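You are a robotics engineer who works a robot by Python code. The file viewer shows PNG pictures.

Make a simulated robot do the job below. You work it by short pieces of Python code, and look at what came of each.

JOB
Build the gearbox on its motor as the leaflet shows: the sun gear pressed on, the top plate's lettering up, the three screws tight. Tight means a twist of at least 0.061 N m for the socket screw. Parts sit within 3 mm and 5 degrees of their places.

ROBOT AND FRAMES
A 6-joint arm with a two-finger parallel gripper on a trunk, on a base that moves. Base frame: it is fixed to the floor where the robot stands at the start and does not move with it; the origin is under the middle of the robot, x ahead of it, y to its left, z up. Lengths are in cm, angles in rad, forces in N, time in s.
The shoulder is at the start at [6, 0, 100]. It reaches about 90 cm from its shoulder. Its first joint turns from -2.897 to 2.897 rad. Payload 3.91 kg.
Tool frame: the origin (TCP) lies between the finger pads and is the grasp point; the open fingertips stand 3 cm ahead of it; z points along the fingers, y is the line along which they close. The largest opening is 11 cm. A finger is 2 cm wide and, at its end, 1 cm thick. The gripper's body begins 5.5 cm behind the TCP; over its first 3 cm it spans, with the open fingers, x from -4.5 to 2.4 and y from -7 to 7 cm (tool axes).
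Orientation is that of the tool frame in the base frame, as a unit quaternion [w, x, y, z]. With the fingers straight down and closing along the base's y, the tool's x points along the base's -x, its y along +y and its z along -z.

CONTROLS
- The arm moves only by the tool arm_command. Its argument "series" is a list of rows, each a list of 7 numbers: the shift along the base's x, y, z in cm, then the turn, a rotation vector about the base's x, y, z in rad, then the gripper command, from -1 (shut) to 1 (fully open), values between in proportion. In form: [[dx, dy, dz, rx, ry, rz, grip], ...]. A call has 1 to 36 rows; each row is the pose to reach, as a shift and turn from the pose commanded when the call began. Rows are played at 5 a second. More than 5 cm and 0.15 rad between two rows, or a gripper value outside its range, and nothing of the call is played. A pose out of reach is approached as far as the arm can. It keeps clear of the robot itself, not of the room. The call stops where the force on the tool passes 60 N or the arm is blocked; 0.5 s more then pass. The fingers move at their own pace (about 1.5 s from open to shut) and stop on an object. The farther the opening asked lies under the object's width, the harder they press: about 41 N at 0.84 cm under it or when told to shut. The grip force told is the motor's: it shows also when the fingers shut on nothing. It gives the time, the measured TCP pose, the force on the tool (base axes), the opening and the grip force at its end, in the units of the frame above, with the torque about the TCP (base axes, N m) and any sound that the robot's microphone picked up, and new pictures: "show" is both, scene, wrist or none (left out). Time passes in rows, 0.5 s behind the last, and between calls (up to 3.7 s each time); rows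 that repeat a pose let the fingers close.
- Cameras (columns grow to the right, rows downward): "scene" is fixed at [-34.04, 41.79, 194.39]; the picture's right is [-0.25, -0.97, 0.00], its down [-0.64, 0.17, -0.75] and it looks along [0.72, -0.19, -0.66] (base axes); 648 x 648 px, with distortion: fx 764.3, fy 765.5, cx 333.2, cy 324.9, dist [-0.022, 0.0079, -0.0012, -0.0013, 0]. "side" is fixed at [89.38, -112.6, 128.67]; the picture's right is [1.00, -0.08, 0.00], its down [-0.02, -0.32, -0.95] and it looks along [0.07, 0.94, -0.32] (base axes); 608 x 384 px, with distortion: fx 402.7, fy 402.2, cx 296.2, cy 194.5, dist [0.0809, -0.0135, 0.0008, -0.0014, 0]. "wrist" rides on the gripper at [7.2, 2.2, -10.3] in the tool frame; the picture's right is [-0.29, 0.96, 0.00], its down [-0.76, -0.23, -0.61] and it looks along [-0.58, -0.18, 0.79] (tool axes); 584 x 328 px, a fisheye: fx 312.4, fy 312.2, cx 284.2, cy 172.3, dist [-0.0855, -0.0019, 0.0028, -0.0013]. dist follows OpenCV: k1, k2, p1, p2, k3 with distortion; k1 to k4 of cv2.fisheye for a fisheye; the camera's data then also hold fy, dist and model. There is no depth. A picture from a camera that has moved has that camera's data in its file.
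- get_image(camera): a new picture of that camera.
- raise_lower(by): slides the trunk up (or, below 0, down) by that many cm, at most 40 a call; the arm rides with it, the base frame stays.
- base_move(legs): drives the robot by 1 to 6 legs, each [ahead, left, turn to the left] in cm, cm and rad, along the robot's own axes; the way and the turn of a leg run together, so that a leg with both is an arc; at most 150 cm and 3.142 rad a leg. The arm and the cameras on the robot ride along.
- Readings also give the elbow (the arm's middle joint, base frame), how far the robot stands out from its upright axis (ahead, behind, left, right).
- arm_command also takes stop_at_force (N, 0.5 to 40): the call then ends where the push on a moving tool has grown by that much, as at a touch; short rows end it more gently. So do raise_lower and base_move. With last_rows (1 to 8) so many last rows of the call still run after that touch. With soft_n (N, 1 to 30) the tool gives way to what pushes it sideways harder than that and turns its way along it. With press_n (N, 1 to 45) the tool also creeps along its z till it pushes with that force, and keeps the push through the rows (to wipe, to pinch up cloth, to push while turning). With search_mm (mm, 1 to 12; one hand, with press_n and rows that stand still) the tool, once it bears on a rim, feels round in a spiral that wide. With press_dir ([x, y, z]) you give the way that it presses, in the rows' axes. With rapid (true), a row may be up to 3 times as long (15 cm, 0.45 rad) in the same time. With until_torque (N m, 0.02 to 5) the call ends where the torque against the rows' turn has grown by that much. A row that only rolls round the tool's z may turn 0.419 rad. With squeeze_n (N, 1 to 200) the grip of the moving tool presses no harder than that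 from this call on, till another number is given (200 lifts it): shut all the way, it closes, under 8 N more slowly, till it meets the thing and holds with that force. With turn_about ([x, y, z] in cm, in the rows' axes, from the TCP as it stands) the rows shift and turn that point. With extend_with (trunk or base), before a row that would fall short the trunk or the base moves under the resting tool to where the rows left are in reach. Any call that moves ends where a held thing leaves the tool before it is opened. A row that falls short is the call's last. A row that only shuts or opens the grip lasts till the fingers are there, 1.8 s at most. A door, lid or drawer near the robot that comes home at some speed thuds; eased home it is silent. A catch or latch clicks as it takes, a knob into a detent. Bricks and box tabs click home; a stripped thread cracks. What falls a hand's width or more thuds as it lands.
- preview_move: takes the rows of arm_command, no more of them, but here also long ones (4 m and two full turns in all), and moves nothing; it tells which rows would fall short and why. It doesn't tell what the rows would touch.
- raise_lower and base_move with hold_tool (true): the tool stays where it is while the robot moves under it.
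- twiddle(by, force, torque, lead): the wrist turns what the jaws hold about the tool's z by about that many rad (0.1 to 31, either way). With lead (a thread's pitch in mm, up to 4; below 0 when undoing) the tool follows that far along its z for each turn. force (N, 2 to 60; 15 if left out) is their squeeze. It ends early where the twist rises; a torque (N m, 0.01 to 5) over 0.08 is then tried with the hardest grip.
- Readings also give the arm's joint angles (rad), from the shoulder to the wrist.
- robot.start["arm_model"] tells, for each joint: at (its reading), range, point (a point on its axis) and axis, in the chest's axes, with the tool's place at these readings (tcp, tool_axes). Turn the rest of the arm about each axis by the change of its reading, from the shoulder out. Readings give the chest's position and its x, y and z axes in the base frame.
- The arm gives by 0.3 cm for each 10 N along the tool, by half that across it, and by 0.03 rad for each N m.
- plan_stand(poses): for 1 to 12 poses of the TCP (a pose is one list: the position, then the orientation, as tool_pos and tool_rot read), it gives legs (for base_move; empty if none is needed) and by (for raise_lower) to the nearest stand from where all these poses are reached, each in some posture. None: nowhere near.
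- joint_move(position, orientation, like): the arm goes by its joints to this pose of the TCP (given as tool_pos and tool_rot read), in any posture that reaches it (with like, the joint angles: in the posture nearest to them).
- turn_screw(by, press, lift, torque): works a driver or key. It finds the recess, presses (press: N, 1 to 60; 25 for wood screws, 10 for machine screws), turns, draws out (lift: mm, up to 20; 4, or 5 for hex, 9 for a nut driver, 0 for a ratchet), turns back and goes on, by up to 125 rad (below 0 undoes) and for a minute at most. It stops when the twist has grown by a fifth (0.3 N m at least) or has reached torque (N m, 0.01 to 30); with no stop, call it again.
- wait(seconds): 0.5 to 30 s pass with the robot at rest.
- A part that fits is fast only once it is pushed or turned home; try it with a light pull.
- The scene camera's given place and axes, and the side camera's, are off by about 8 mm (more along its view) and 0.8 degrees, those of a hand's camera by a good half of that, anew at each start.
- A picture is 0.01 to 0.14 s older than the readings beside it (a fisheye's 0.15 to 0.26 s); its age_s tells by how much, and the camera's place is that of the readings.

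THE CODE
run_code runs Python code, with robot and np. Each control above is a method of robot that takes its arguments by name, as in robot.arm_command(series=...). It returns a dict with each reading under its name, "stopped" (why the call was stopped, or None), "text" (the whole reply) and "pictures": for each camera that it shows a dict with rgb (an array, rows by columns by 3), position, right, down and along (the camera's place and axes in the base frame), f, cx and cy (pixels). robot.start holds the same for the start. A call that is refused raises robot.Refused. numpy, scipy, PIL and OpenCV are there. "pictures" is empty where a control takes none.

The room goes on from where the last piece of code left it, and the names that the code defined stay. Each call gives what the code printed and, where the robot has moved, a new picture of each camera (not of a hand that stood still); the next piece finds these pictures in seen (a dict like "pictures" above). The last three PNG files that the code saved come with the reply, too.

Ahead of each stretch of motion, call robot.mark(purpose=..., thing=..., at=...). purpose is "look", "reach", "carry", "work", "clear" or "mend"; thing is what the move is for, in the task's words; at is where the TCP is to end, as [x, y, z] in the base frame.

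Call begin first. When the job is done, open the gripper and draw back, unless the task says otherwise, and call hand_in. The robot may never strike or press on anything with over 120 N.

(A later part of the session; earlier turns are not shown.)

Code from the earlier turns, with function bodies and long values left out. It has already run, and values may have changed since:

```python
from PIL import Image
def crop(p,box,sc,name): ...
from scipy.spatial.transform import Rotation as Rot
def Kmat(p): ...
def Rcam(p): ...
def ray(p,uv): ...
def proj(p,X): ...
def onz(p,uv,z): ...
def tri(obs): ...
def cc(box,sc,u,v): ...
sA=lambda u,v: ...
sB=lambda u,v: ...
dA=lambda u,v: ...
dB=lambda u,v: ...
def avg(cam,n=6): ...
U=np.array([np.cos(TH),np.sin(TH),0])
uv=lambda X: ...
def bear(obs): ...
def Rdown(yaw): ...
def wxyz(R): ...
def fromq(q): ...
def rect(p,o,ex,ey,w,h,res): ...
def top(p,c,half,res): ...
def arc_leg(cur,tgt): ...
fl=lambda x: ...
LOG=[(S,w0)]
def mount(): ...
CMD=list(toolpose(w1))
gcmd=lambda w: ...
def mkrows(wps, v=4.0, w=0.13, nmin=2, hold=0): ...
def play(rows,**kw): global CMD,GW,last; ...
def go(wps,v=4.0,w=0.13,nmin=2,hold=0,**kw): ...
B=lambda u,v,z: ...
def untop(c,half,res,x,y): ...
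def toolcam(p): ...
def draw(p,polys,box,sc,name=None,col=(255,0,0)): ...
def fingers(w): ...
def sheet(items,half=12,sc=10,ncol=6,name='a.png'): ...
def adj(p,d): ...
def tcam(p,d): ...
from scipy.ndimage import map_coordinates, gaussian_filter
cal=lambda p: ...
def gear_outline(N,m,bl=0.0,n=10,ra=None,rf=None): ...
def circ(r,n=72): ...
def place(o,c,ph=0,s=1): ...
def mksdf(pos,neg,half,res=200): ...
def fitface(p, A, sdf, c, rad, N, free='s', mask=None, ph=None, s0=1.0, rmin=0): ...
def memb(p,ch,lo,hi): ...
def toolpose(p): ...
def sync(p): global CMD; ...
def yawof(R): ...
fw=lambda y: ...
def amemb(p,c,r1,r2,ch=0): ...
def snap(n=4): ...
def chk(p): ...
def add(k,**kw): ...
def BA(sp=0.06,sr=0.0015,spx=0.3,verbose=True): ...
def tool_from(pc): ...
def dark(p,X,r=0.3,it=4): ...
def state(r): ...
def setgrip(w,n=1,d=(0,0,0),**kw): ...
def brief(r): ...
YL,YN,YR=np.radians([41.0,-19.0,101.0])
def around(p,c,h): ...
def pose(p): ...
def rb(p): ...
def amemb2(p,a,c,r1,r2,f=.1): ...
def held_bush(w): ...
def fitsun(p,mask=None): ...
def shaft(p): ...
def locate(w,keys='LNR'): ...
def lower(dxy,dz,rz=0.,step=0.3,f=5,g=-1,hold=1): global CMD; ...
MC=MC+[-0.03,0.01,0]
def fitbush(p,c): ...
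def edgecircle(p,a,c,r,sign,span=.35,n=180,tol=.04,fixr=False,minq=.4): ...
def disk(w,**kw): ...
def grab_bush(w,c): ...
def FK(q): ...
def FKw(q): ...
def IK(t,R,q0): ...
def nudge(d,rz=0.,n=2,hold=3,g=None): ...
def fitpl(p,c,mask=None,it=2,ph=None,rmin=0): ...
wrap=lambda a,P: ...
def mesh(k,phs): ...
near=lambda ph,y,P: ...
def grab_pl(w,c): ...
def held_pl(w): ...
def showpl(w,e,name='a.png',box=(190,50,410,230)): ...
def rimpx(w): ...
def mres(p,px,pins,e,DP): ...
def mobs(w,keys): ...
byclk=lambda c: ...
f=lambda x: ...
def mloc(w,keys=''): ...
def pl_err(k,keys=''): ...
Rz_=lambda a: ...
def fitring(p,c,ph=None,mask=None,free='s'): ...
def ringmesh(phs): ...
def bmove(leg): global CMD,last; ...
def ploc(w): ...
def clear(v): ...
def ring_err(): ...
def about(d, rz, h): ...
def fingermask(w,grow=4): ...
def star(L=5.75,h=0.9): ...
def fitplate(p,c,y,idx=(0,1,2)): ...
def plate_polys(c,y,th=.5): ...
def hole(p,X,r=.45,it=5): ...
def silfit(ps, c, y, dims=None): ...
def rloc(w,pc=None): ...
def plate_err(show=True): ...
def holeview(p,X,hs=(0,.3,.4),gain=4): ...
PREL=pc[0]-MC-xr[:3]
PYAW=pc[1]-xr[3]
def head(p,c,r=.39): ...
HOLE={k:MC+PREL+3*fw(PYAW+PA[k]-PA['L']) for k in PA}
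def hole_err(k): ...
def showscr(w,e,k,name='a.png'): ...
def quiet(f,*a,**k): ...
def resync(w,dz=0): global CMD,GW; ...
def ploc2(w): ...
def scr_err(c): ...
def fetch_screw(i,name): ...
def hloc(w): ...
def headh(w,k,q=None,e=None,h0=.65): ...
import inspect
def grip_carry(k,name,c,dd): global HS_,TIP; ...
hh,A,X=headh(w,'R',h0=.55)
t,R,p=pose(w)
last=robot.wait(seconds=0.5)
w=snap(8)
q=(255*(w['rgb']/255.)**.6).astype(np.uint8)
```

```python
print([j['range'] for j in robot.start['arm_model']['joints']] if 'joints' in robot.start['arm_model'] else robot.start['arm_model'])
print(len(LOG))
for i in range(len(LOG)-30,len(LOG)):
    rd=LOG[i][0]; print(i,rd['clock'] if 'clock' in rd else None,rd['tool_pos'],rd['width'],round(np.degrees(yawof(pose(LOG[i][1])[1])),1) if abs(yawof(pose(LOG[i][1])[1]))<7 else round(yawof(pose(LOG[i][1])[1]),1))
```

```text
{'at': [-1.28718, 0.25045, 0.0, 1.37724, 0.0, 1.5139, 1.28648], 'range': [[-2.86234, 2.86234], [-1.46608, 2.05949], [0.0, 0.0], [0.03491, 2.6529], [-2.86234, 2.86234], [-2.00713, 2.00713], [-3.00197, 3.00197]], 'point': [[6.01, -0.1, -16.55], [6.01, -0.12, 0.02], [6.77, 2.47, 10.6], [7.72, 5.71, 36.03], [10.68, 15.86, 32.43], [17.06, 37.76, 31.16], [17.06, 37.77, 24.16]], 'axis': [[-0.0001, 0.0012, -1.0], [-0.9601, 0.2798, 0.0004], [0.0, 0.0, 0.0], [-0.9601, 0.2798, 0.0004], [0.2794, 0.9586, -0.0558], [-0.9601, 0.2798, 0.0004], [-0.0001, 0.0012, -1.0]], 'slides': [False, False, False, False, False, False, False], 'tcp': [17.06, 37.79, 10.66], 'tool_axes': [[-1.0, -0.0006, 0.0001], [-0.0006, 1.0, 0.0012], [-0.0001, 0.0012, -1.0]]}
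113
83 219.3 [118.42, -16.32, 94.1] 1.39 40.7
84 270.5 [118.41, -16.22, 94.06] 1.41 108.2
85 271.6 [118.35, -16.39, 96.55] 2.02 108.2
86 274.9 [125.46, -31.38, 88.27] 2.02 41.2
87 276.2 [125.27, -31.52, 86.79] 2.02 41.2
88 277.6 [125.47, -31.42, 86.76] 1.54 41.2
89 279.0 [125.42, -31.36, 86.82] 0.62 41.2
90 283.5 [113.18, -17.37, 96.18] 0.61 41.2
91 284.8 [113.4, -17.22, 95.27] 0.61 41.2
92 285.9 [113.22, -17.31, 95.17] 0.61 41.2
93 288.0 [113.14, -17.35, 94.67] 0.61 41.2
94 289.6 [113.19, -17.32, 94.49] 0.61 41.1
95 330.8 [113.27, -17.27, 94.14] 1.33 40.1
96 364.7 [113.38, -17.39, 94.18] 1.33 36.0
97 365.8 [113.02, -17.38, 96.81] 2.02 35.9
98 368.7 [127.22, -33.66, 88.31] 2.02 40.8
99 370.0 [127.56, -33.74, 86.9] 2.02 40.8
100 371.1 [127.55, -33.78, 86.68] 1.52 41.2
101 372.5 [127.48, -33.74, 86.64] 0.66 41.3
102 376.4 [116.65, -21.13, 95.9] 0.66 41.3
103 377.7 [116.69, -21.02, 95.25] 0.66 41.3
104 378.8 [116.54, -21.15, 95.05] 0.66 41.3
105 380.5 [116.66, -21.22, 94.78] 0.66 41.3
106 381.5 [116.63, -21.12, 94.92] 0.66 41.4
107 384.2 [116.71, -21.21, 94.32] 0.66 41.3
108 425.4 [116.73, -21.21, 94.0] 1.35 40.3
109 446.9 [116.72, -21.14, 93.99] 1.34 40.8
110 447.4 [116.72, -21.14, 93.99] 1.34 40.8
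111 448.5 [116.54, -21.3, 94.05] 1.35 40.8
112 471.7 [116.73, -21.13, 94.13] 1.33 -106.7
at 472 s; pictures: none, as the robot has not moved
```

```python
rays={k:[] for k in 'LNR'}
for i in [84,85,90,95,97,102,103,104,107,108,110,111,112]:
    ww=LOG[i][1];t,R,p=pose(ww)
    e,y=quiet(ploc2,ww);C=MC+PREL+e;Rz=Rot.from_rotvec([0,0,PYAW-y])
    for k in 'LNR':
        if k=='N' and i<95: continue
        if k=='R' and i<108: continue
        A=HOLE[k]+e
        a=p['rgb'].astype(float);a=a[...,2]*.7+a[...,1]*.3
        try:
            c_=quiet(head,p,A+[0,0,.5]);o_=edgecircle(p,a,c_,.39,-1,span=.13,n=48,minq=.3)
        except Exception as ex: continue
        if o_[2]<42: continue
        o=Rz.apply(p['position']-C);X=Rz.apply(o_[0]-C);D=(X-o)/np.linalg.norm(X-o)
        rays[k].append((i,o,D));Hh=HOLE[k]-MC-PREL
        s=((Hh-o)[:2]@D[:2])/(D[:2]@D[:2]);Y=o+s*D
        print(i,k,'h %.3f'%(Y[2]-Hh[2]),'miss',(Y-Hh)[:2],'slope %.2f'%(np.linalg.norm(D[:2])/-D[2]),'r %.3f'%o_[1],'yaw %.2f'%np.degrees(y-PYAW))
for k in 'LN':
    rr=[r for r in rays[k] if not(k=='N' and r[0]==95)]
    wts=[5 if r[0]==112 else 1 for r in rr]
    M=sum(wt*(np.eye(3)-np.outer(D,D)) for wt,(i,o,D) in zip(wts,rr));b=sum(wt*(np.eye(3)-np.outer(D,D))@o for wt,(i,o,D) in zip(wts,rr))
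    print(k,np.linalg.solve(M,b)-(HOLE[k]-MC-PREL))
tiles=[]
for i,k in [(84,'L'),(95,'N'),(108,'R'),(110,'R'),(111,'R'),(112,'R')]:
    ww=LOG[i][1];q=(255*(ww['rgb']/255.)**.5).astype(np.uint8)
    tiles.append(np.array(Image.fromarray(q).crop((278,116,310,152)).resize((448,504),Image.BICUBIC)))
Image.fromarray(np.vstack([np.hstack(tiles[:3]),np.hstack(tiles[3:])])).save('a.png')
```

```text
85 L h 0.372 miss [0.013 0.001] slope 0.50 r 0.397 yaw -0.00
95 N h 0.643 miss [ 0.011 -0.023] slope 0.59 r 0.400 yaw 0.26
97 N h 0.511 miss [ 0.014 -0.035] slope 0.50 r 0.404 yaw 0.13
102 L h 0.460 miss [ 0.03 -0.03] slope 0.82 r 0.415 yaw 0.22
102 N h 0.431 miss [ 0.041 -0.018] slope 0.56 r 0.400 yaw 0.22
103 L h 0.450 miss [ 0.028 -0.028] slope 0.86 r 0.400 yaw 0.23
103 N h 0.455 miss [ 0.038 -0.016] slope 0.58 r 0.397 yaw 0.23
104 L h 0.475 miss [ 0.026 -0.026] slope 0.89 r 0.410 yaw 0.20
104 N h 0.469 miss [ 0.035 -0.015] slope 0.60 r 0.390 yaw 0.20
107 N h 0.458 miss [ 0.037 -0.016] slope 0.63 r 0.398 yaw 0.24
108 N h 0.468 miss [ 0.043 -0.019] slope 0.64 r 0.396 yaw 0.21
108 R h 0.650 miss [ 0.009 -0.017] slope 0.61 r 0.397 yaw 0.21
110 N h 0.471 miss [ 0.037 -0.017] slope 0.65 r 0.397 yaw 0.17
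110 R h 0.557 miss [ 0.005 -0.011] slope 0.62 r 0.394 yaw 0.17
111 N h 0.470 miss [ 0.029 -0.013] slope 0.65 r 0.399 yaw 0.20
111 R h 0.547 miss [ 0.005 -0.01 ] slope 0.61 r 0.394 yaw 0.20
112 L h 0.544 miss [ 0.019 -0.024] slope 0.22 r 0.397 yaw 0.04
112 N h 0.436 miss [ 0.011 -0.031] slope 0.63 r 0.391 yaw 0.04
112 R h 0.491 miss [-0.001  0.001] slope 0.63 r 0.385 yaw 0.04
L [ 0.011 -0.037  0.478]
N [ 0.034 -0.024  0.474]
at 472 s; pictures: a.png
```

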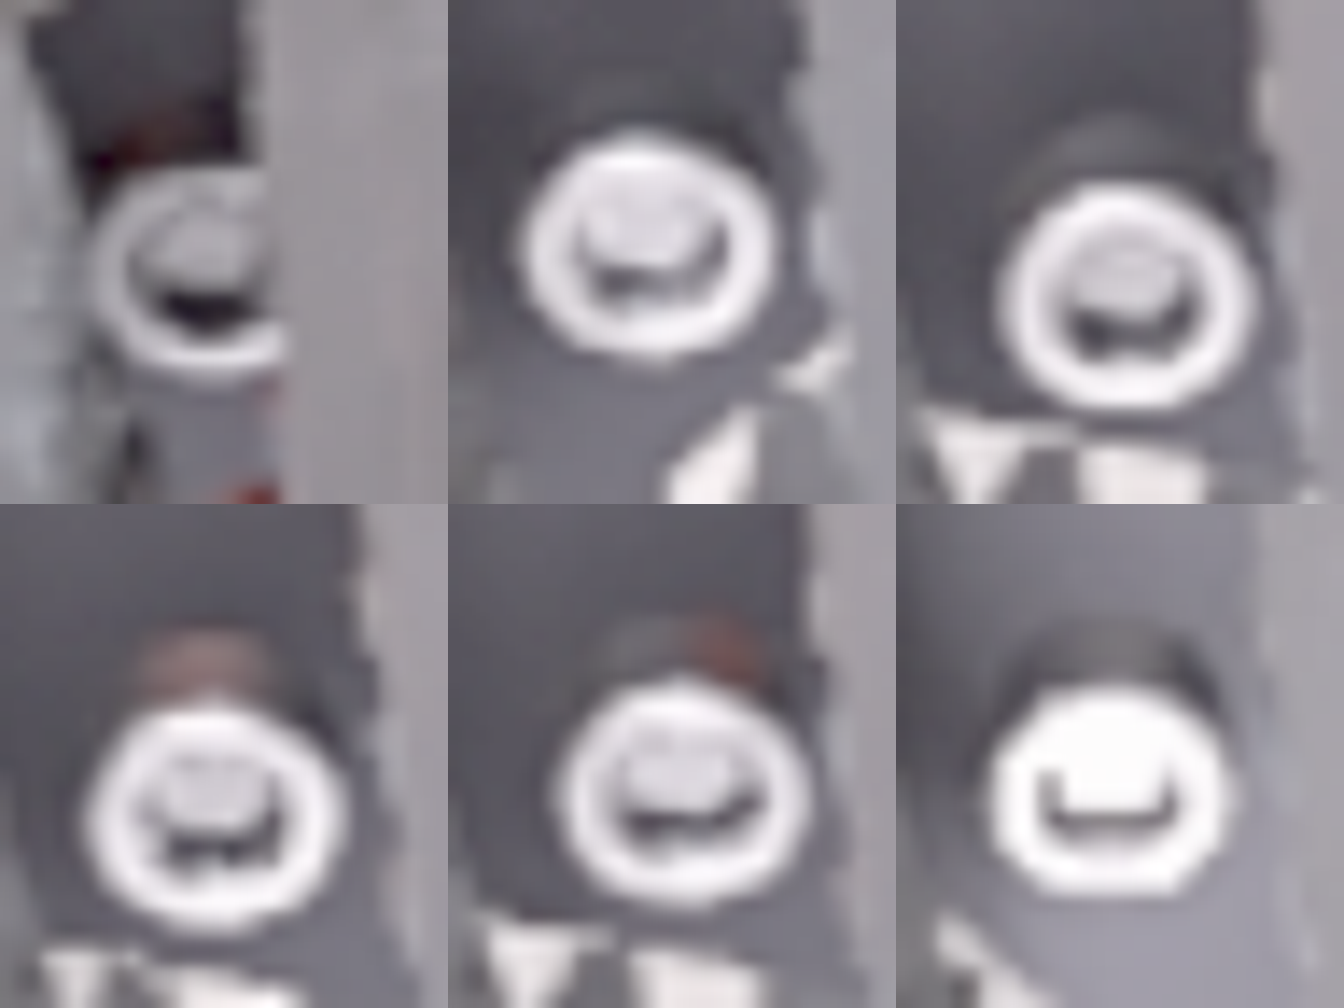

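```python
last=robot.twiddle(by=4,force=15,lead=0.1,torque=0.11); brief(last)
last=robot.wait(seconds=0.5)
w=snap(8)
for k in 'RN':
    try: headh(w,k,h0=.48)
    except Exception as ex: print(k,ex)
q=(255*(w['rgb']/255.)**.6).astype(np.uint8)
Image.fromarray(q).crop((150,20,455,240)).resize((1220,880),Image.BICUBIC).save('a.png')
```

```text
clock: 483.9 | tool_pos: [116.61, -21.19, 94.19] | tool_rot: [-0.009, -0.591, 0.807, -0.007] | force: [0.0, 0.0, 0.0] | mean force: [-0.18, -0.02, 0.57] | moment: [-0.03, 0.0, -0.02] | width: 1.32 | grip_force: 0.1 | joint angles: [0.447, 0.354, 0.0, 1.784, -0.019, 1.014, -0.965] | fingers rolled: 0.82 | strokes: 2 | stopped: the twist at the wrist rose to the torque asked for | stopped: the twist at the wrist rose to the torque asked for
head (array([116.722, -21.208,  91.438]), np.float64(0.387), 47, np.float64(0.016))
R head top above plate 0.470 side miss [ 0.012 -0.008] | head in tool [0.008 0.004 2.683] tips above plate 0.152
head (array([113.339, -17.305,  91.438]), np.float64(0.404), 46, np.float64(0.012))
N head top above plate 0.437 side miss [ 0.031 -0.001] | head in tool [-2.713  4.422  2.654] tips above plate 0.152
at 484 s; pictures: scene, wrist, side, a.png
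```

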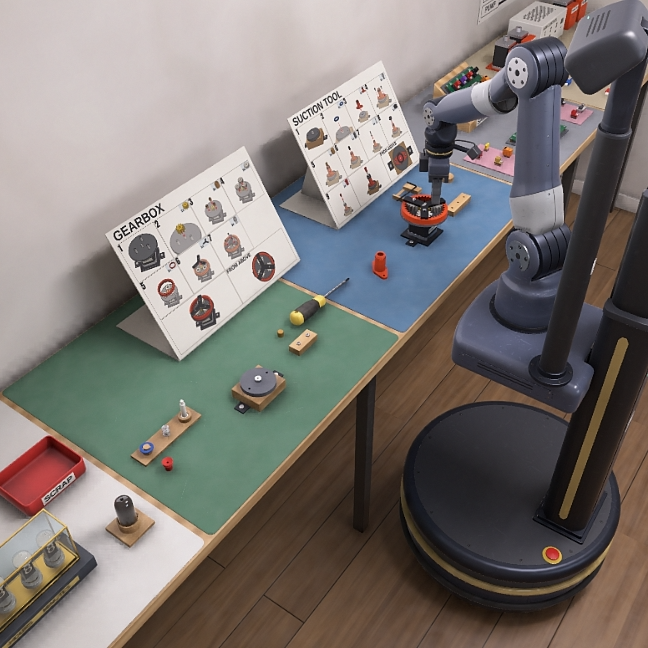

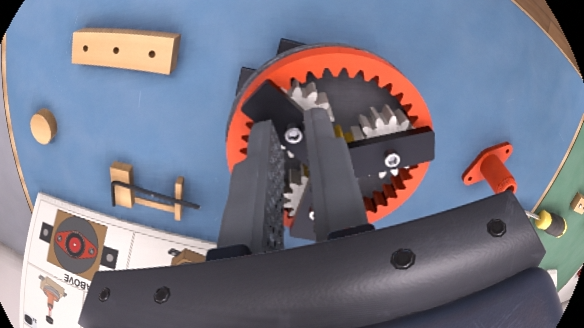

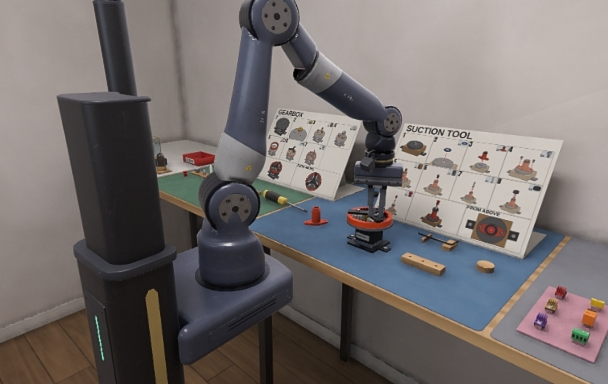

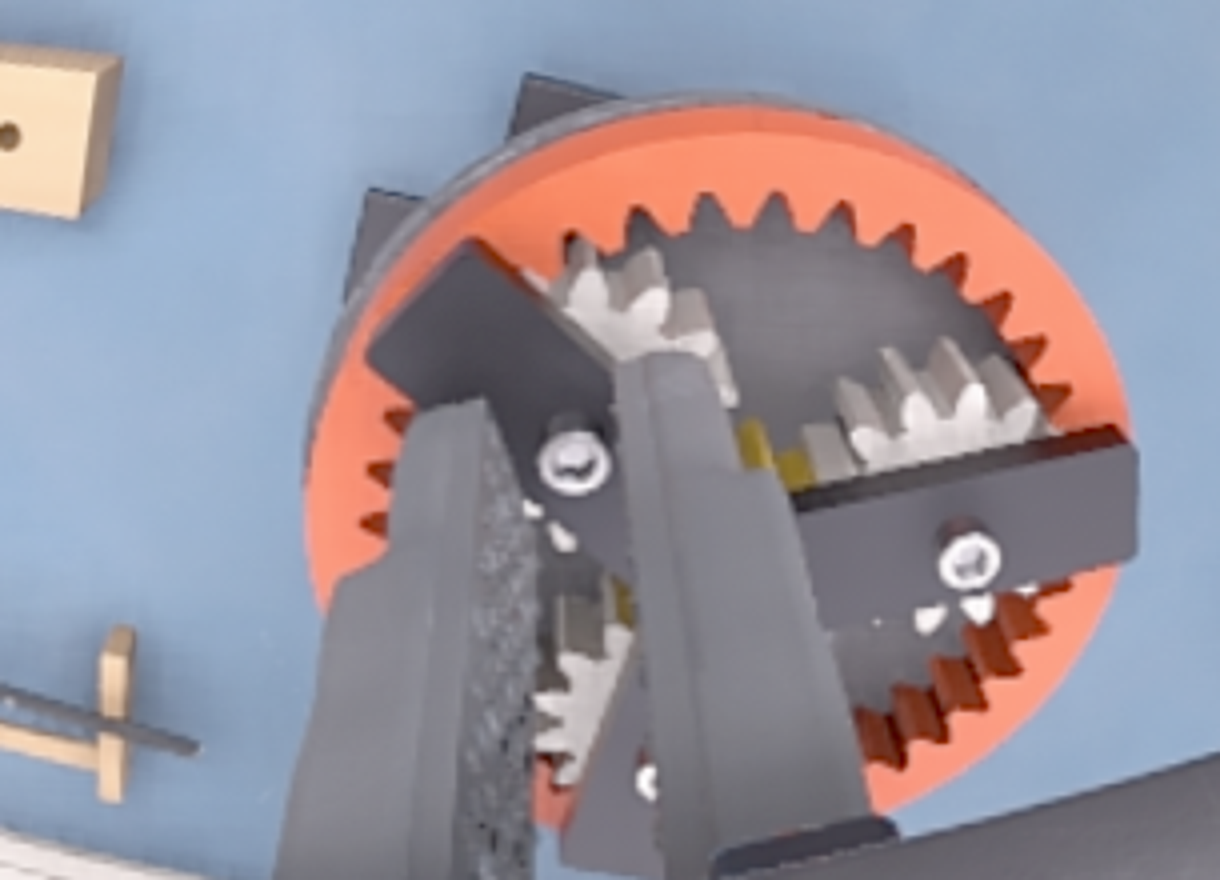

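```python
w=snap(16)
def rect(ww,k,yaw0=0,n=400,S=.6):
    t,R,p=pose(ww);e,y=quiet(ploc2,ww);c_=quiet(head,p,HOLE[k]+e+[0,0,.48])
    D=(c_-p['position'])[:2];az=np.arctan2(D[1],D[0])
    g=np.linspace(-S,S,n);gx,gy=np.meshgrid(g,g)
    dn=np.array([np.cos(az),np.sin(az),0]);rt=np.array([-np.sin(az),np.cos(az),0])
    P=c_+gx.reshape(-1,1)*rt+gy.reshape(-1,1)*dn;q=proj(p,P)
    im=np.stack([map_coordinates(p['rgb'][...,j].astype(float),q[:,::-1].T,order=3) for j in range(3)],-1).reshape(n,n,3)
    print(k,'view az %.1f'%np.degrees(az));return np.clip(im,0,255).astype(np.uint8)
row1=[rect(LOG[i][1],'R') for i in (111,112,len(LOG)-1)]
row2=[rect(LOG[i][1],'N') for i in (111,112,len(LOG)-1)]
row3=[rect(LOG[108][1],'R'),rect(LOG[110][1],'R'),rect(LOG[112][1],'L')]
Image.fromarray(np.vstack([np.hstack(row1),np.hstack(row2),np.hstack(row3)])).save('a.png')
```

```text
R view az 26.5
R view az -120.1
R view az 57.9
N view az 66.1
N view az -159.9
N view az 88.0
R view az 26.9
R view az 26.0
L view az -141.8
at 484 s; pictures: a.png
```

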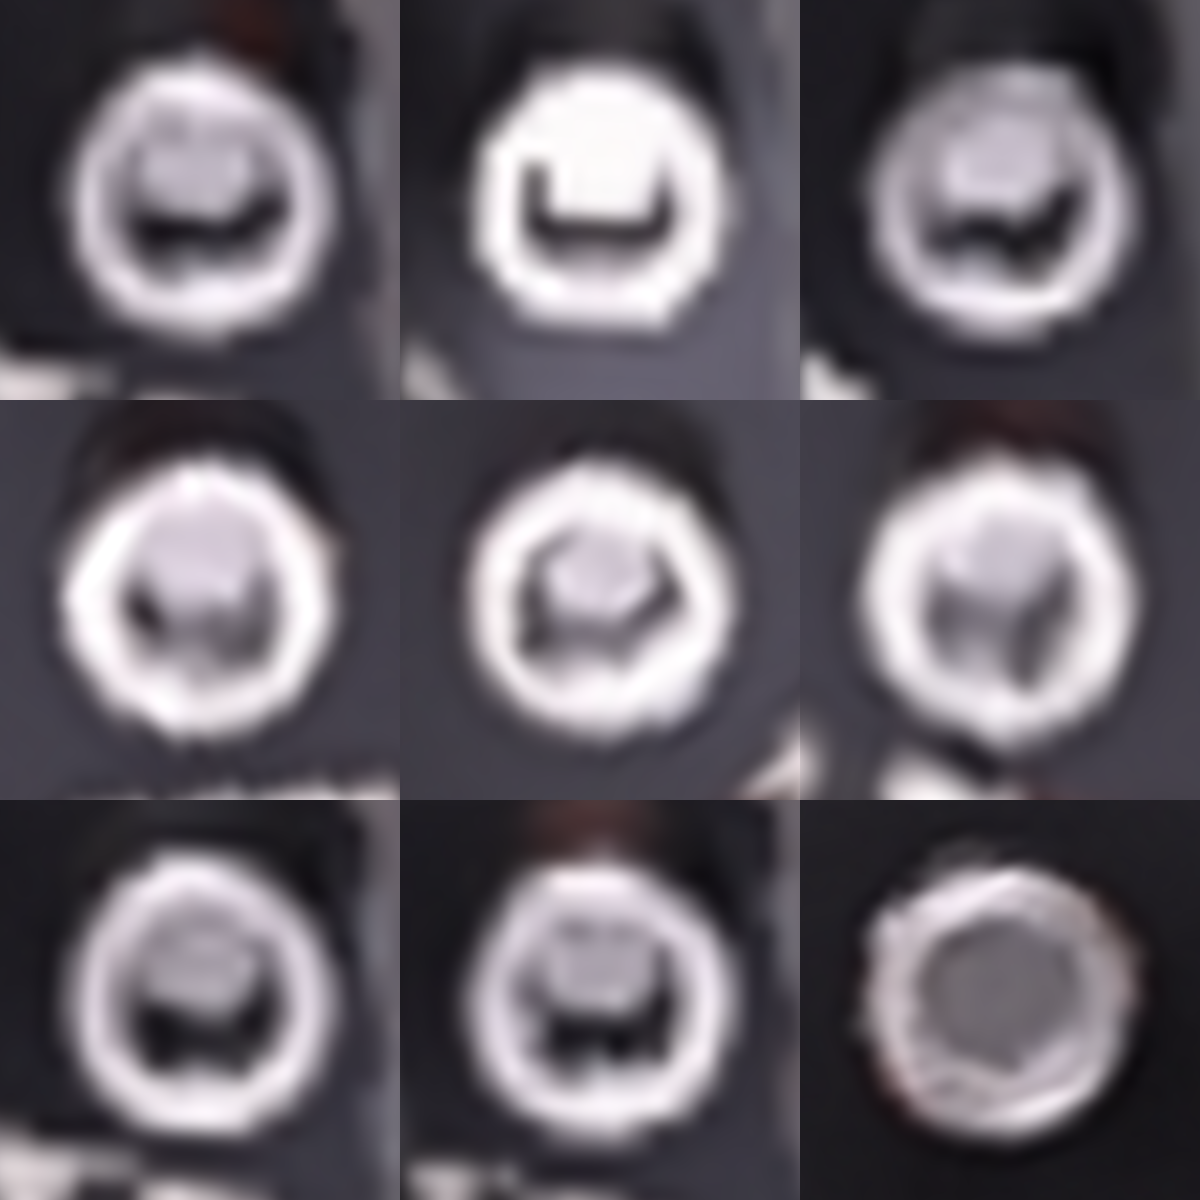

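```python
resync(w,0)
c0=CMD[0].copy();end=c0+[0,0,15]-4*U
robot.mark(purpose='clear',thing='gearbox',at=fl(end))
go([(c0+[0,0,2.0],None,2.2),(c0+[0,0,7]-0.8*U,Rdown(yawof(CMD[1])*.65+YL*.35),5.0),(end,Rdown(YL),8.0)],v=2.4,hold=4)
w=snap(8)
s=avg('side',8);sc=avg('scene',8)
q=(255*(w['rgb']/255.)**.8).astype(np.uint8)
Image.fromarray(q).crop((200,0,440,170)).resize((1200,850),Image.BICUBIC).save('a.png')
Image.fromarray(s['rgb'].astype(np.uint8)).crop((290,170,510,290)).resize((1320,720),Image.BICUBIC).save('b.png')
a0=robot.start['pictures']['scene']['rgb']
Image.fromarray(np.hstack([a0,sc['rgb'].astype(np.uint8)])).save('c.png')
```

```text
clock: 486.9 | tool_pos: [113.81, -23.8, 109.11] | tool_rot: [-0.007, -0.351, 0.937, -0.002] | force: [0.1, -0.4, 0.0] | mean force: [-0.06, -0.05, 0.43] | moment: [0.04, 0.0, 0.01] | width: 8.09 | grip_force: 0.0 | joint angles: [0.501, 0.082, 0.0, 1.604, -0.007, 1.468, -0.482] | stopped: None
at 487 s; pictures: scene, wrist, side, a.png, b.png, c.png
```

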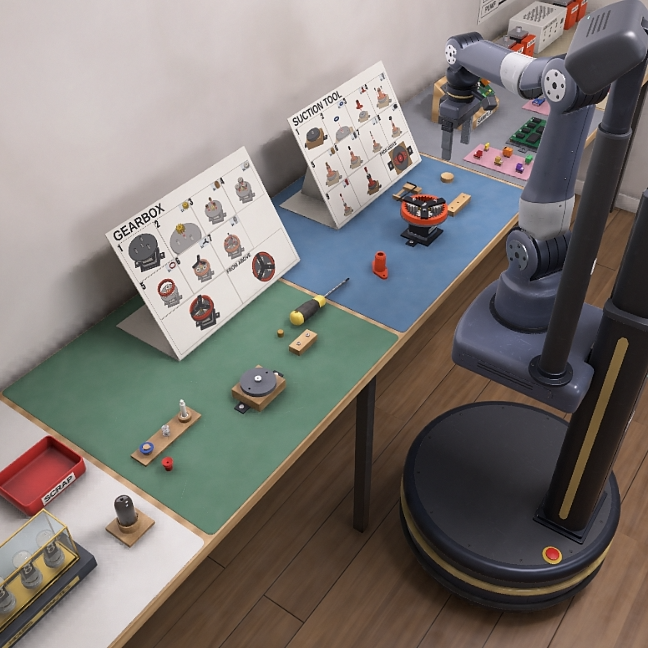

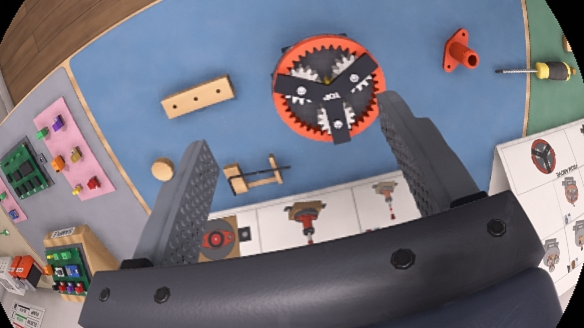

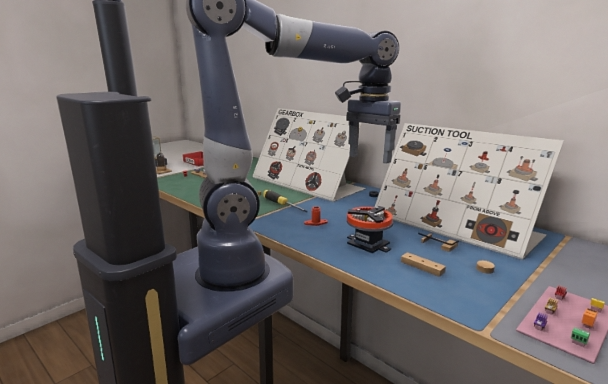

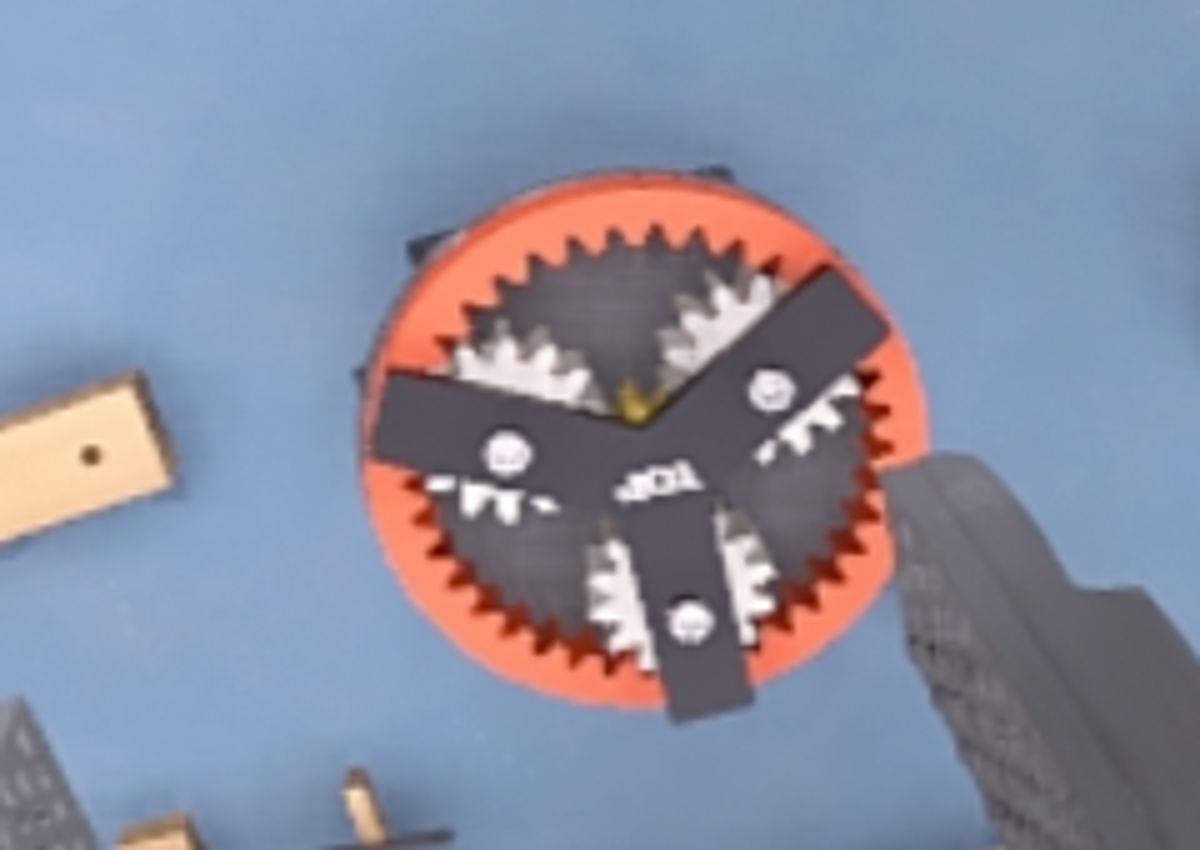

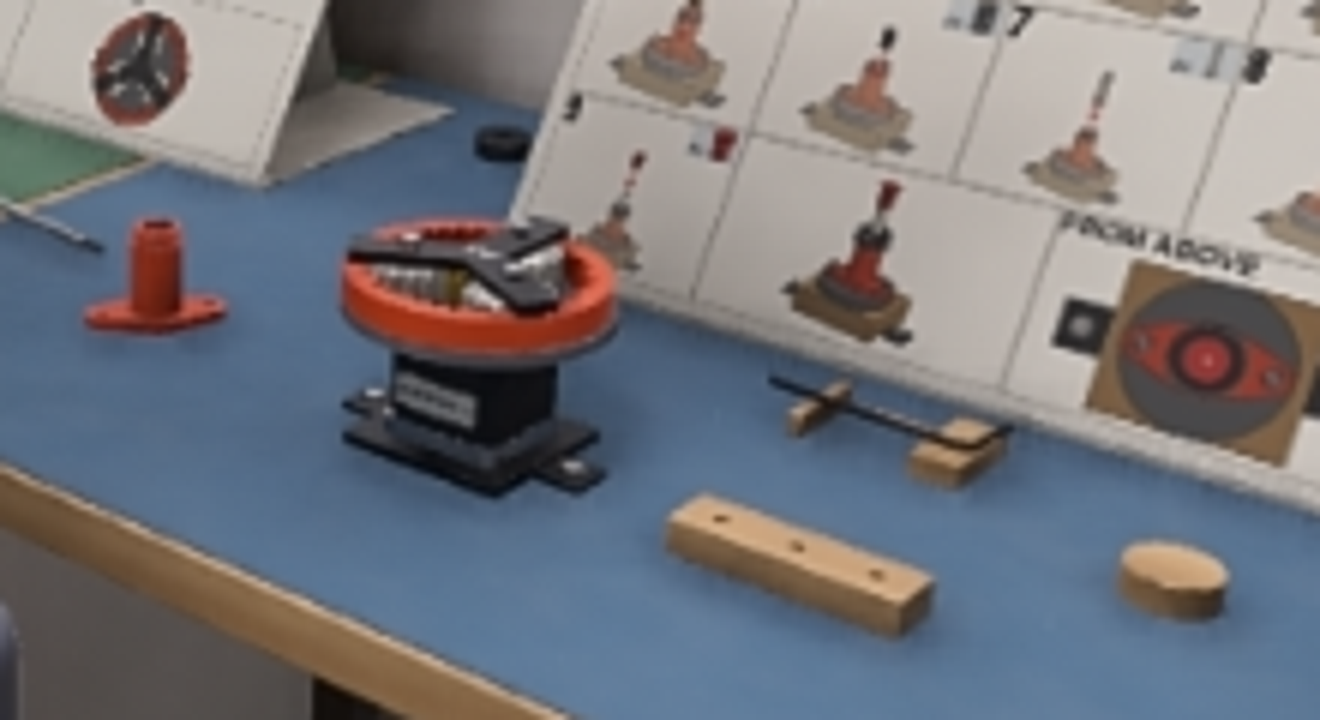

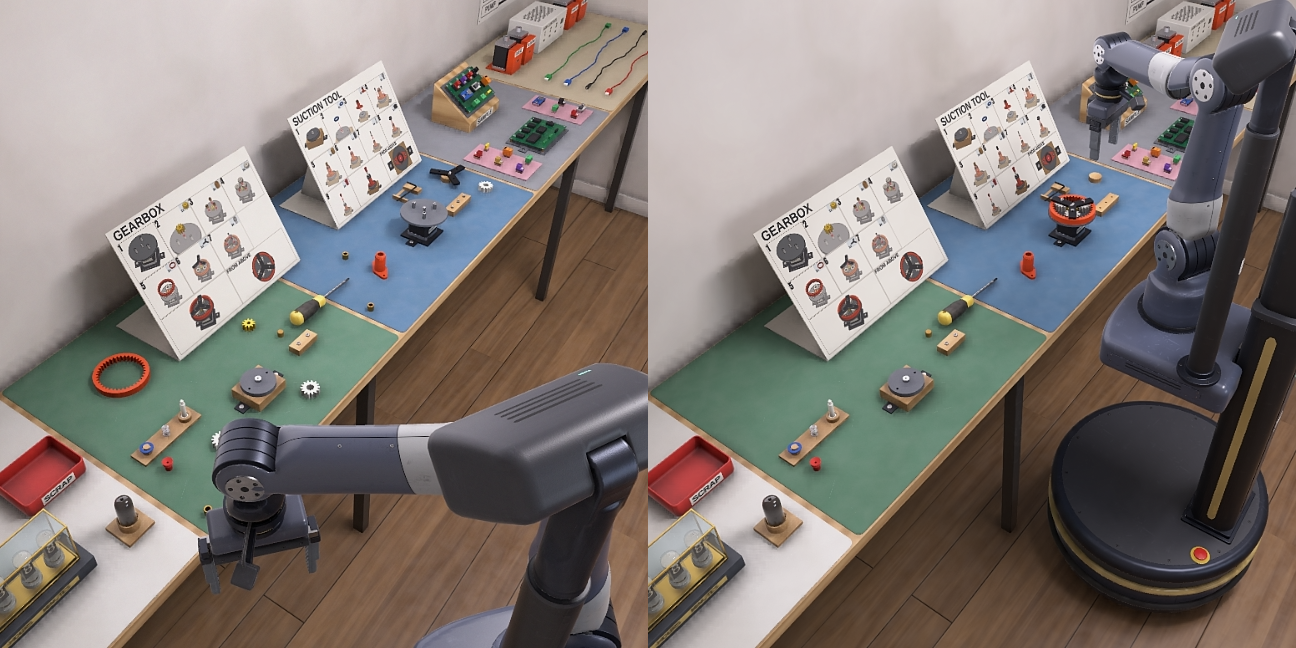

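Request:
hand_in()

```text
Handed in.
```

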